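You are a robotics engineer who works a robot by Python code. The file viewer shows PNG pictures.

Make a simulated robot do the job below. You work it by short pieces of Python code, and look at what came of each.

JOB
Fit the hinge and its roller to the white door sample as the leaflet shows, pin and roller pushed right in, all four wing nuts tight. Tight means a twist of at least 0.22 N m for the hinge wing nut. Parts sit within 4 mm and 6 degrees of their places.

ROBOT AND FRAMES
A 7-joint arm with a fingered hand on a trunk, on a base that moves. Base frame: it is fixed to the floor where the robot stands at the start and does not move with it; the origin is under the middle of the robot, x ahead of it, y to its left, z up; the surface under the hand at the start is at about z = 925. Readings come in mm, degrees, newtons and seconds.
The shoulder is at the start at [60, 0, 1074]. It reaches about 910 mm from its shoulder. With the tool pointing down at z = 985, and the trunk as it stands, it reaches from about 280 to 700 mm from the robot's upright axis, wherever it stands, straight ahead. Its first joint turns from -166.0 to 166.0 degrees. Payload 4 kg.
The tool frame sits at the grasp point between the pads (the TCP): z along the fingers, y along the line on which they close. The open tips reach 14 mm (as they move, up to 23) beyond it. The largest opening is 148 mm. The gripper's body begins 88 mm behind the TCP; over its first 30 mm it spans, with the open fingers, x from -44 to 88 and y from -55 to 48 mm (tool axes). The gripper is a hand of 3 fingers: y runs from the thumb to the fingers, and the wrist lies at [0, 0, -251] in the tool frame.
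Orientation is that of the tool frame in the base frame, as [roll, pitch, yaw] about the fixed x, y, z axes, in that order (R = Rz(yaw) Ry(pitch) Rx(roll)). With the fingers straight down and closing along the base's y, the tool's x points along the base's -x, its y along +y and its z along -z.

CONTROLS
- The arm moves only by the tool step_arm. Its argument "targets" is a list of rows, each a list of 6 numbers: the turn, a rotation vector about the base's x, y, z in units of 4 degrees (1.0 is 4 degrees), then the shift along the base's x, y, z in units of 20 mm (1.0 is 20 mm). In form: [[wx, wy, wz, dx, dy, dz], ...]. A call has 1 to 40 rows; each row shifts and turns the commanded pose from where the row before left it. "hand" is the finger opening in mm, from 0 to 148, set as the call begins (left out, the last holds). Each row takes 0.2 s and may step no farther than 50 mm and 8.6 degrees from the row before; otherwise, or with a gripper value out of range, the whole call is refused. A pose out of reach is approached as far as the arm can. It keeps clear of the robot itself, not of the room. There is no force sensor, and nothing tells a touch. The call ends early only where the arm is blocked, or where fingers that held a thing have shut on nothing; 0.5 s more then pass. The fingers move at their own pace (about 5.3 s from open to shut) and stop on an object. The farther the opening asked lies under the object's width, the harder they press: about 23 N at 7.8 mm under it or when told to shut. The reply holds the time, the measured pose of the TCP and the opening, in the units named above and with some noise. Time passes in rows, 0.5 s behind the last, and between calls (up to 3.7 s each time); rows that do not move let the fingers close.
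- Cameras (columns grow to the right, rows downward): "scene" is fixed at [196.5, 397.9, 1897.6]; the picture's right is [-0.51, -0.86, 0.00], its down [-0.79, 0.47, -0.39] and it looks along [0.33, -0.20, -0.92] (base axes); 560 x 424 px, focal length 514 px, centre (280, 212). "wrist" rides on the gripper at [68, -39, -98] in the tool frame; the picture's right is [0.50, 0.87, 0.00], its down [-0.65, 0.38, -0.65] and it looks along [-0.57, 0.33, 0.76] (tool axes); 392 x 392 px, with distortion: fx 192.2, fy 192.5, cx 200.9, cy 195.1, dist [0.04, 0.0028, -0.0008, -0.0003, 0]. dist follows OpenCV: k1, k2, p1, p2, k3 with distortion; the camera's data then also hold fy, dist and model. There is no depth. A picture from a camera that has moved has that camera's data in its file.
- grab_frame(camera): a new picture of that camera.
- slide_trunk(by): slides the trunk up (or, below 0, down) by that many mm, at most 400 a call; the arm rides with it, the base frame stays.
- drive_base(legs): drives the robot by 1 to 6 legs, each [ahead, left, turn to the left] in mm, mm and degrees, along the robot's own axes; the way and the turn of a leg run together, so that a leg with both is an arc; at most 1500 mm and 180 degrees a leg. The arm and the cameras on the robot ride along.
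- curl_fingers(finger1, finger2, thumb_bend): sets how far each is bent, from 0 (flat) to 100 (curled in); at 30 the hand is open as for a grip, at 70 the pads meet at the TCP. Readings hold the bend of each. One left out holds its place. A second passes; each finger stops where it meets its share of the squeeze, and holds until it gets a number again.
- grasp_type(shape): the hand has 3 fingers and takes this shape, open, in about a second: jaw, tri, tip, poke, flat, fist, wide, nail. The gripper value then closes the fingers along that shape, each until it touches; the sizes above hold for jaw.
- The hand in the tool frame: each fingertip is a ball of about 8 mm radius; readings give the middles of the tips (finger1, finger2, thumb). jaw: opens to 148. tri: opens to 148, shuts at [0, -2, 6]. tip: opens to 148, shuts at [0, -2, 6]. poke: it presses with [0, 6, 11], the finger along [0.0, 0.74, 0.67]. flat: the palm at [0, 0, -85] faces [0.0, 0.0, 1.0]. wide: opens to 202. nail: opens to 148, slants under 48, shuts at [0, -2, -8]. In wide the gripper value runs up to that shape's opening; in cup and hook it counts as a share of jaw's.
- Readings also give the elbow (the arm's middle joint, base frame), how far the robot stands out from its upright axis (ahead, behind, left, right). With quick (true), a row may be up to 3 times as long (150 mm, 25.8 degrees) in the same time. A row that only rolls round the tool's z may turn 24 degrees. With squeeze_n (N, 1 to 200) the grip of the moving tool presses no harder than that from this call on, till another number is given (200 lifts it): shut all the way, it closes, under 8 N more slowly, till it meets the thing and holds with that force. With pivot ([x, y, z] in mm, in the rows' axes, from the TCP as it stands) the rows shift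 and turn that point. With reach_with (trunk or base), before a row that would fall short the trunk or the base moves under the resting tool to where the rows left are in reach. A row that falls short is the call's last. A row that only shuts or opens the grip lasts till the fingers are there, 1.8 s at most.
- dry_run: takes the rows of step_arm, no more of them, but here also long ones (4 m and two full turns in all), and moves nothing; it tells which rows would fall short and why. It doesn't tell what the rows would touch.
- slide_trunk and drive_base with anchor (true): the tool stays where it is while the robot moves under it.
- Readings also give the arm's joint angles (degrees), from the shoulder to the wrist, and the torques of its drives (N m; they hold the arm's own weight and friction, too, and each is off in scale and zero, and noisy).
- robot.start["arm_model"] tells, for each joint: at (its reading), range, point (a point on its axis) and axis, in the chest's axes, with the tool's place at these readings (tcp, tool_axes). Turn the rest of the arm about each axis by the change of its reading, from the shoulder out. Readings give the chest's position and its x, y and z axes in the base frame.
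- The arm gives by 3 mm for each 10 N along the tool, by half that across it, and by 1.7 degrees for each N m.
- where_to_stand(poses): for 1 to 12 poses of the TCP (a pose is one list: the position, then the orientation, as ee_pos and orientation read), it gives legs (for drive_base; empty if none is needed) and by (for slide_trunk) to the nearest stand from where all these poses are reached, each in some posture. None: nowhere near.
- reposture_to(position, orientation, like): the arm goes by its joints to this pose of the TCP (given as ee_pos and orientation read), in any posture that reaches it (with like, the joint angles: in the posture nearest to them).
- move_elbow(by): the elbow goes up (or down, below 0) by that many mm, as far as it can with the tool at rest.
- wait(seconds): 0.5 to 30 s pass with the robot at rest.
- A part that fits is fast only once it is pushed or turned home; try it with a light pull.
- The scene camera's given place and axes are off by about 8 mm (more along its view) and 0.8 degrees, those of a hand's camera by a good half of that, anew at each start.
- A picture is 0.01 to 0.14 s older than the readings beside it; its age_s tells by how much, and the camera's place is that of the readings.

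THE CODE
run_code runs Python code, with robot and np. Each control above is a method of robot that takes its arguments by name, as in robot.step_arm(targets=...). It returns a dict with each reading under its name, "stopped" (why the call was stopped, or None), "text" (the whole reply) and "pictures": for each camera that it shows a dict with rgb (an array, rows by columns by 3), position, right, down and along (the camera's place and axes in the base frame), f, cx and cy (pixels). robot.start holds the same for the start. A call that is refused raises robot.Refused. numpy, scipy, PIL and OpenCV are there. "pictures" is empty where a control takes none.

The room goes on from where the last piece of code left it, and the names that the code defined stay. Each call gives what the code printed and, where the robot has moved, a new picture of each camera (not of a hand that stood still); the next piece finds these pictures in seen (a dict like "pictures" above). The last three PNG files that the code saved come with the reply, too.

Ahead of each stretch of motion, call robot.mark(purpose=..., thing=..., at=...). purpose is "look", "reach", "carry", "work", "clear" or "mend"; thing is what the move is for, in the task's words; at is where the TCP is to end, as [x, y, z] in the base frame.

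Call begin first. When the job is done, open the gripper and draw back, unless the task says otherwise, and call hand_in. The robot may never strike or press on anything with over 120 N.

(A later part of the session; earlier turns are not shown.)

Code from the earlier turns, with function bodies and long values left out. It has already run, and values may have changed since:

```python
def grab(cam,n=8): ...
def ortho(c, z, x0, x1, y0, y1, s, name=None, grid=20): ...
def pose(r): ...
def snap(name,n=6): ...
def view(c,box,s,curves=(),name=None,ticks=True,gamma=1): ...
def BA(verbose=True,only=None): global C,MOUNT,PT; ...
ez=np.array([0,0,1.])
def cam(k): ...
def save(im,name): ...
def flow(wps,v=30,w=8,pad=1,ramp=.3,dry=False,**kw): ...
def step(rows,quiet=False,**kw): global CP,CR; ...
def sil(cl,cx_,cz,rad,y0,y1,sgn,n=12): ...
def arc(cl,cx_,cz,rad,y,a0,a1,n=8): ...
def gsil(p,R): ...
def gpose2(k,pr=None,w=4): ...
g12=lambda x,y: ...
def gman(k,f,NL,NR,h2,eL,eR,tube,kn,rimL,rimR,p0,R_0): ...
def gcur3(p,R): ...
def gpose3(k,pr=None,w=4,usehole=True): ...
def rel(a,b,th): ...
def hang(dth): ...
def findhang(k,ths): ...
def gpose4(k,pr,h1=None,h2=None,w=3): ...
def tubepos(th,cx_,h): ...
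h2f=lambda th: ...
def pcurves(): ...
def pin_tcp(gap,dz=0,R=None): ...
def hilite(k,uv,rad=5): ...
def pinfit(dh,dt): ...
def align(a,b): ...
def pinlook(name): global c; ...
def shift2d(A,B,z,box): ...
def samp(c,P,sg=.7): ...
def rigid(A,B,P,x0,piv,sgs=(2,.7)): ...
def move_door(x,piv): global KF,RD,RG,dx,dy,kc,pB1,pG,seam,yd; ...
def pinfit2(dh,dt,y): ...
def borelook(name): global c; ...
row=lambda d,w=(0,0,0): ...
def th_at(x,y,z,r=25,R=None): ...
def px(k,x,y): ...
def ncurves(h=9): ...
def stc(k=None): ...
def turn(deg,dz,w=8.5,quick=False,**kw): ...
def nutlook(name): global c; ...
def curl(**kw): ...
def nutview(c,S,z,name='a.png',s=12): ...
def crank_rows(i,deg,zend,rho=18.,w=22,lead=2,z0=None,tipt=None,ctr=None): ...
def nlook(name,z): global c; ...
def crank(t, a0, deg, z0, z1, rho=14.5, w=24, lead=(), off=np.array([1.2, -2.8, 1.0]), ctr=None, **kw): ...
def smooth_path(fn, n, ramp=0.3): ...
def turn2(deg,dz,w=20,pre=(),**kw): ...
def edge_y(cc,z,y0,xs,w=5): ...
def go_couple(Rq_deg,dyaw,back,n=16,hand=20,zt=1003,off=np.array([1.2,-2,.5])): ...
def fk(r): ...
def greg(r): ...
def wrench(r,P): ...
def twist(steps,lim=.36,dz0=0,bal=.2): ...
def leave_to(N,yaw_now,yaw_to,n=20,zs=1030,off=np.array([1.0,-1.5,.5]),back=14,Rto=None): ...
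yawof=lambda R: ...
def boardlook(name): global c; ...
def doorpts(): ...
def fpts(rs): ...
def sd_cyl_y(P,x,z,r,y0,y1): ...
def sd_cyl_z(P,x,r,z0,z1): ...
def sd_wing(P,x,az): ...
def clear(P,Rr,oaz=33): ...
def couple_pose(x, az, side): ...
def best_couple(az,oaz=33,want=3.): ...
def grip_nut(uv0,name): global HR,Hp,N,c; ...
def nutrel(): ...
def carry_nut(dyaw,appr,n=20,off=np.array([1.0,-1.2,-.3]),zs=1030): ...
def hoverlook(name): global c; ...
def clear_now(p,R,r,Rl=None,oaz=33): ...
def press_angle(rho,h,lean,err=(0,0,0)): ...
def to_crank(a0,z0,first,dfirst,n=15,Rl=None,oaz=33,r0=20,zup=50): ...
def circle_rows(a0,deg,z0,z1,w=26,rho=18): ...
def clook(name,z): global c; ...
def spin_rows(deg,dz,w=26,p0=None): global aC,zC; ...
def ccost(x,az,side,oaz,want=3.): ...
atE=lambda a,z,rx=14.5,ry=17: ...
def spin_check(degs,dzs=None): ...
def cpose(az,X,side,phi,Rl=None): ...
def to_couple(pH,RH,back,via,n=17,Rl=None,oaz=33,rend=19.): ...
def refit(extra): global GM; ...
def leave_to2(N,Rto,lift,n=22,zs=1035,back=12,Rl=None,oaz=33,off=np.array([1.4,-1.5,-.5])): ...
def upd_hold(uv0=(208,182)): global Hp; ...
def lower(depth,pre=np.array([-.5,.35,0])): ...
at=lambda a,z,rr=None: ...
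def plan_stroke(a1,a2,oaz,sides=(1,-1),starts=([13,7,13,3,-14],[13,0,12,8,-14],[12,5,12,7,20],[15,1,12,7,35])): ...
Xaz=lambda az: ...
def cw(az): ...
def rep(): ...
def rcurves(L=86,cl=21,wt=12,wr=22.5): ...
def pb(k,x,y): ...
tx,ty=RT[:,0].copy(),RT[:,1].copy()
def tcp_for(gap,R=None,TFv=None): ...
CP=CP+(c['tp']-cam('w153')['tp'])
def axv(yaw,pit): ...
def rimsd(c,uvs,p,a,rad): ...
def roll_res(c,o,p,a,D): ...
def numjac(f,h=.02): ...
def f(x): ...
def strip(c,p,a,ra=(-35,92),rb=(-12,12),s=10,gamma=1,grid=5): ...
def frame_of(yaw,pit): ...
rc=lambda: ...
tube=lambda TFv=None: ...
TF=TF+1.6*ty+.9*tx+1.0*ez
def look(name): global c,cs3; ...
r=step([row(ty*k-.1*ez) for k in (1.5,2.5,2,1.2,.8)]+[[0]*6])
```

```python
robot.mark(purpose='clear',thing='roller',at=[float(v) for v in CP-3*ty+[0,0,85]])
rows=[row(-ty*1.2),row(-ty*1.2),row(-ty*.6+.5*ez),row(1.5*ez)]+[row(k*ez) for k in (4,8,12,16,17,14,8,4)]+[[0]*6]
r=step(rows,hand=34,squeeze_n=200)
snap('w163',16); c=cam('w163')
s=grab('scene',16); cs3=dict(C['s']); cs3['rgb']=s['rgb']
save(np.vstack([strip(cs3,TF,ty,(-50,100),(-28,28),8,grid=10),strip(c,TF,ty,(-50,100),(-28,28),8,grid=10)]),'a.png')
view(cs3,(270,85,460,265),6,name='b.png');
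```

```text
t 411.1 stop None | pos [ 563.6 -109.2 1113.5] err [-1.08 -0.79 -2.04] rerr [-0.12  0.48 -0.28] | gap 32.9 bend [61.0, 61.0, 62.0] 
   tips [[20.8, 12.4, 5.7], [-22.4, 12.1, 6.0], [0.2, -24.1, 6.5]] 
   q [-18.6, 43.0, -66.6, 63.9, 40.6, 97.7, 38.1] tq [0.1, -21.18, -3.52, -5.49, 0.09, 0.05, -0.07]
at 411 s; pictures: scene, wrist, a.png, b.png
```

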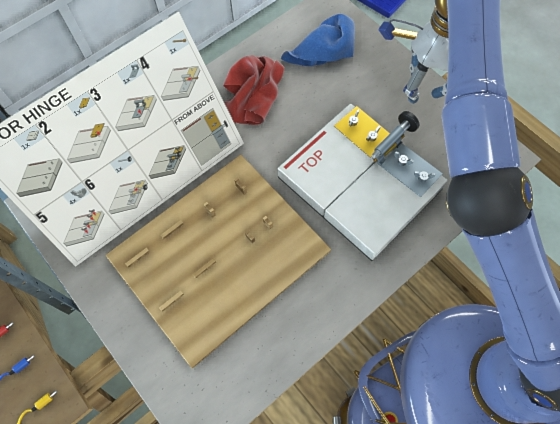

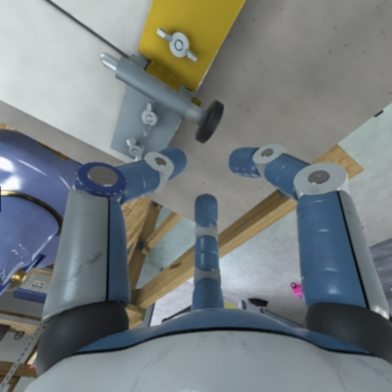

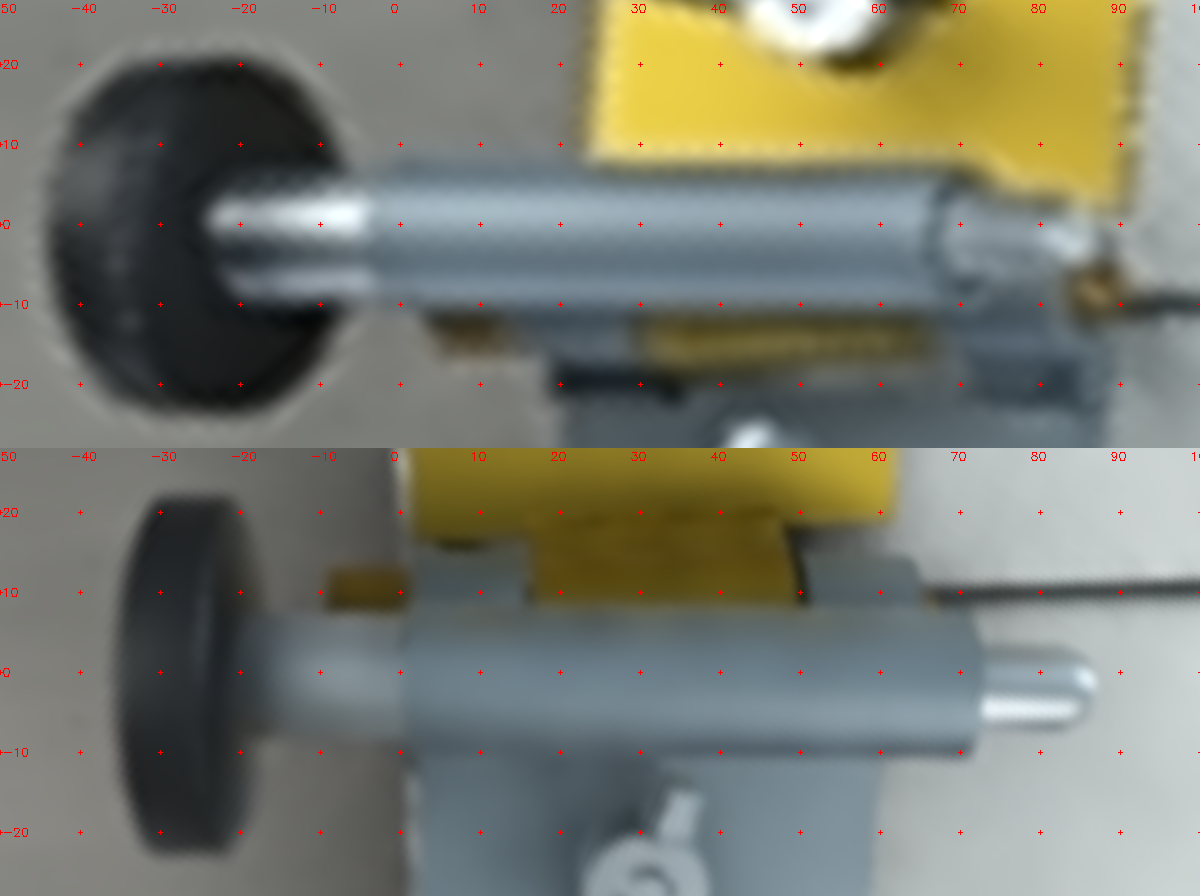

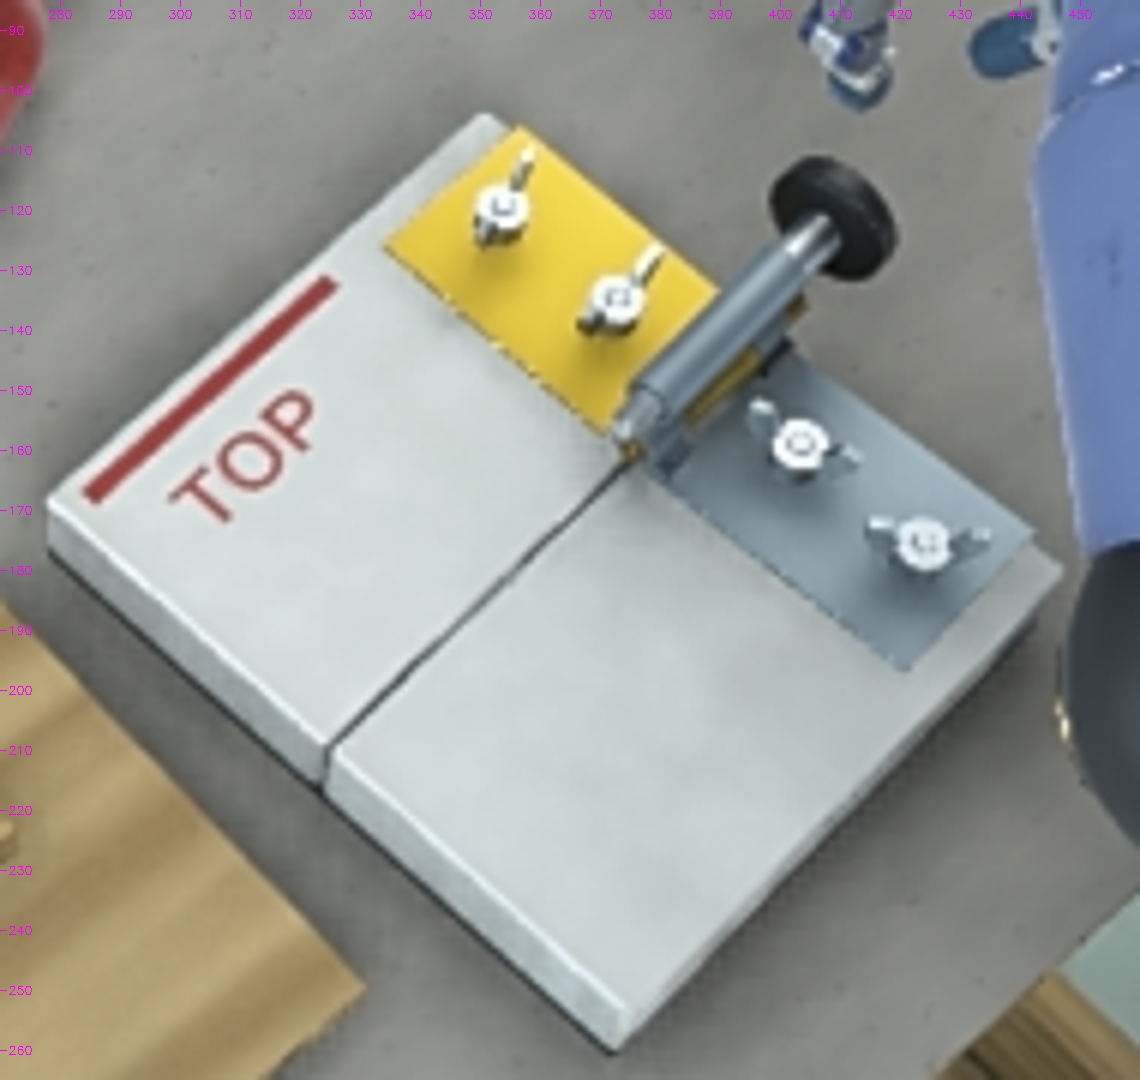

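```python
Pend=CP+[-45,-35,60]
robot.mark(purpose='clear',thing='door sample with hinge',at=[float(v) for v in Pend])
r=flow([(Pend,None)],v=9,hand=110)
snap('w164',12); c=cam('w164')
s=grab('scene',16); cs3=dict(C['s']); cs3['rgb']=s['rgb']
save(np.hstack([view(C['s'],(90,0,470,380),2,ticks=False),view(cs3,(90,0,470,380),2,ticks=False)]),'a.png')
save(np.hstack([ortho(C['s'],967,380,720,-140,170,2,grid=40),ortho(cs3,967,380,720,-140,170,2,grid=40)]),'b.png')
A=view(cs3,(135,95,245,190),7,ticks=False); B=strip(cs3,TF,ty,(-50,104),(-28,28),5,grid=10)
save(np.vstack([A,B]),'c.png')
```

```text
t 413.9 stop None | pos [ 519.9 -146.2 1172.8] err [ 0.22 -2.79 -2.74] rerr [-0.32  0.43 -0.18] | gap 108.7 bend [41.0, 41.0, 41.0] 
   tips [[53.2, 31.0, 6.4], [-53.1, 30.7, 6.3], [-0.3, -62.8, 5.8]] 
   q [-15.3, 36.7, -68.2, 61.9, 35.9, 103.7, 34.2] tq [-0.07, -18.1, -2.92, -5.46, 0.16, 0.09, -0.03]
at 414 s; pictures: scene, wrist, a.png, b.png, c.png
```

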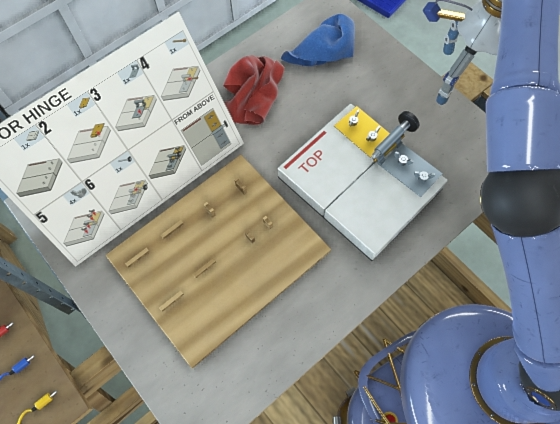

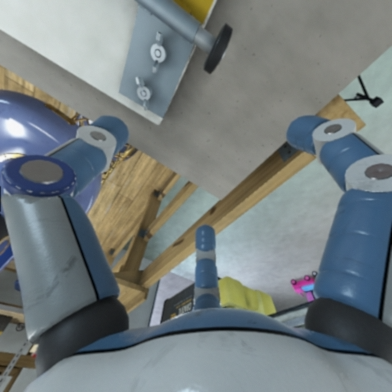

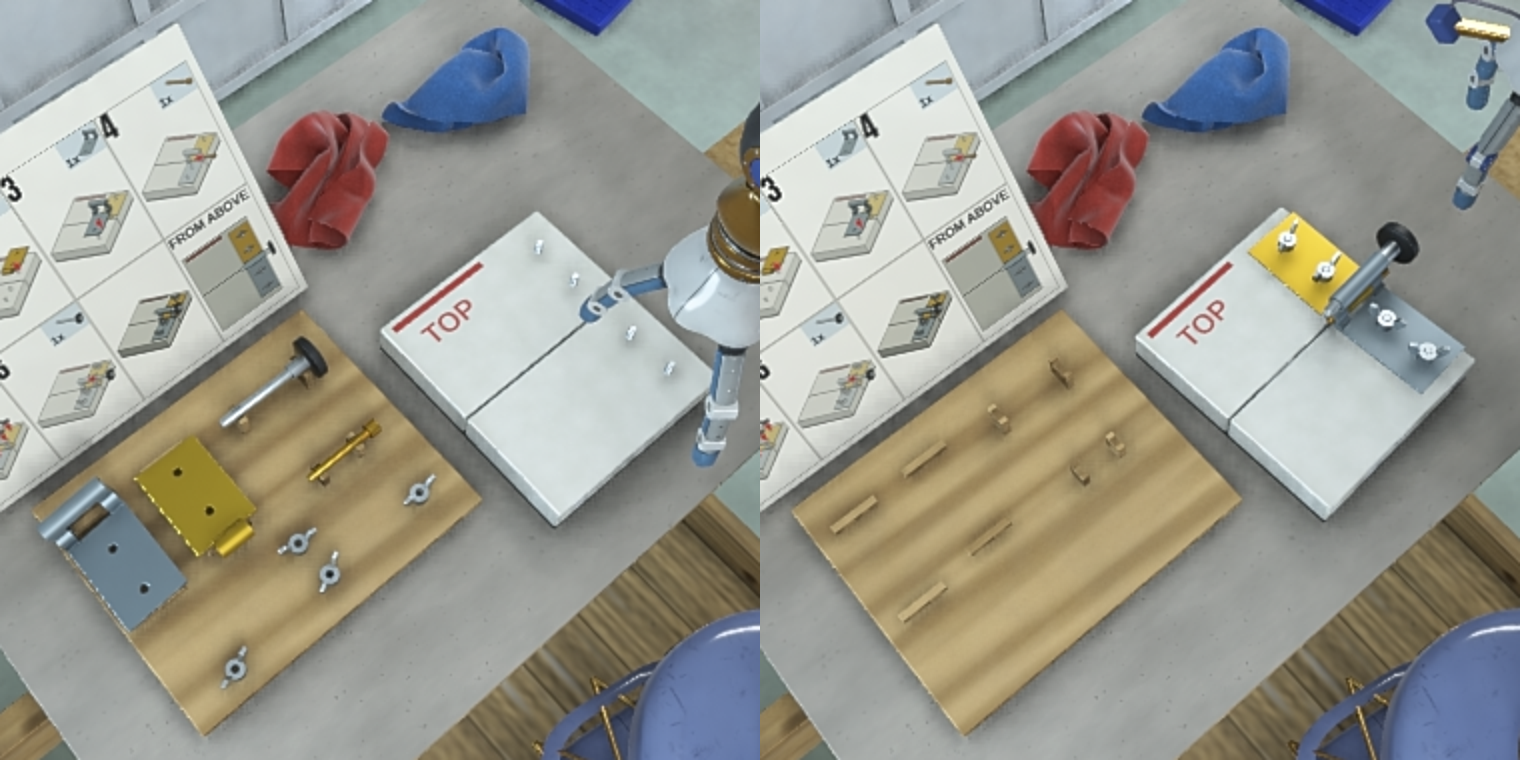

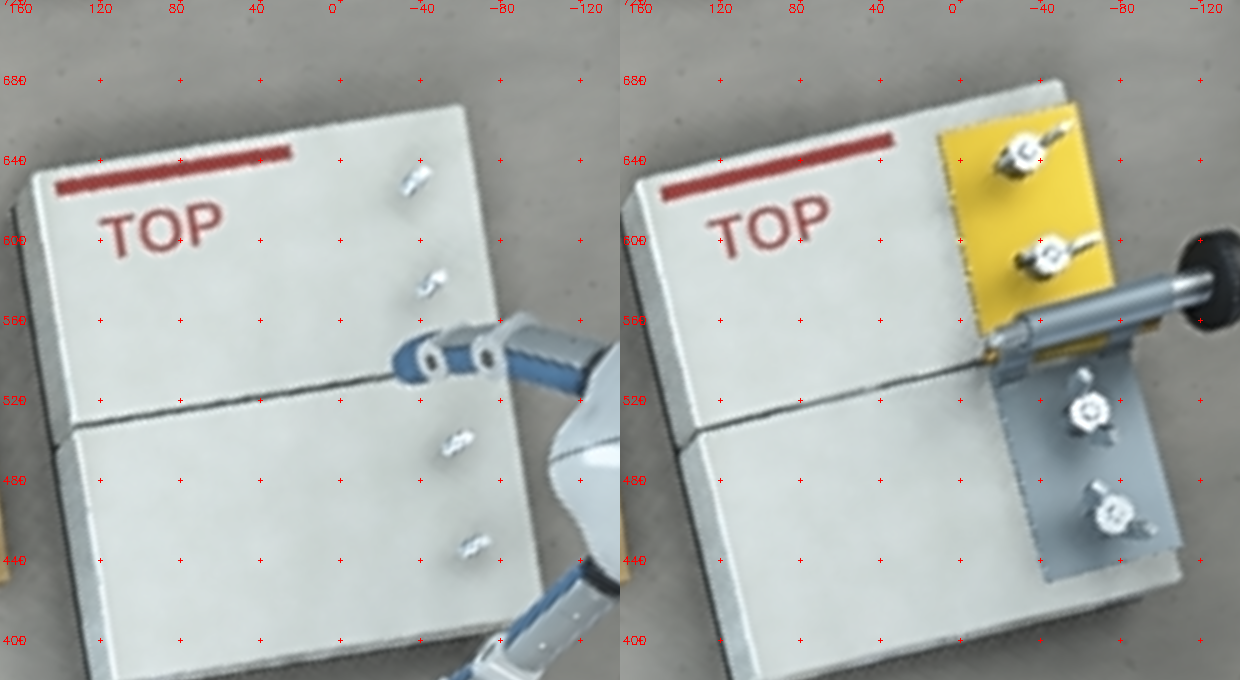

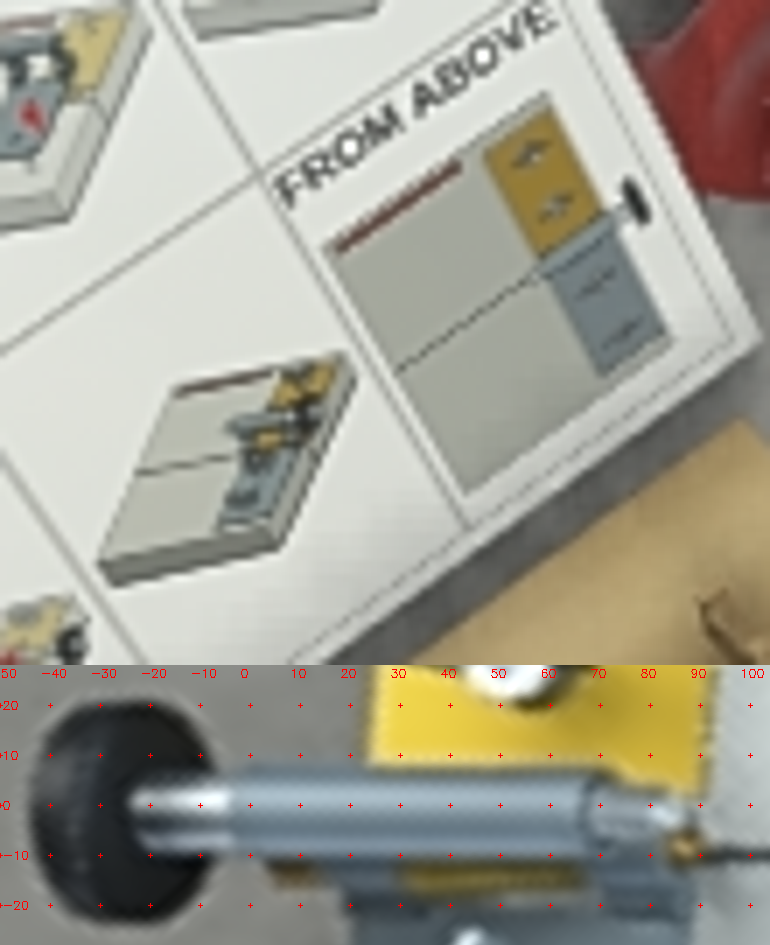

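Request:
hand_in()

```text
Handed in.
```

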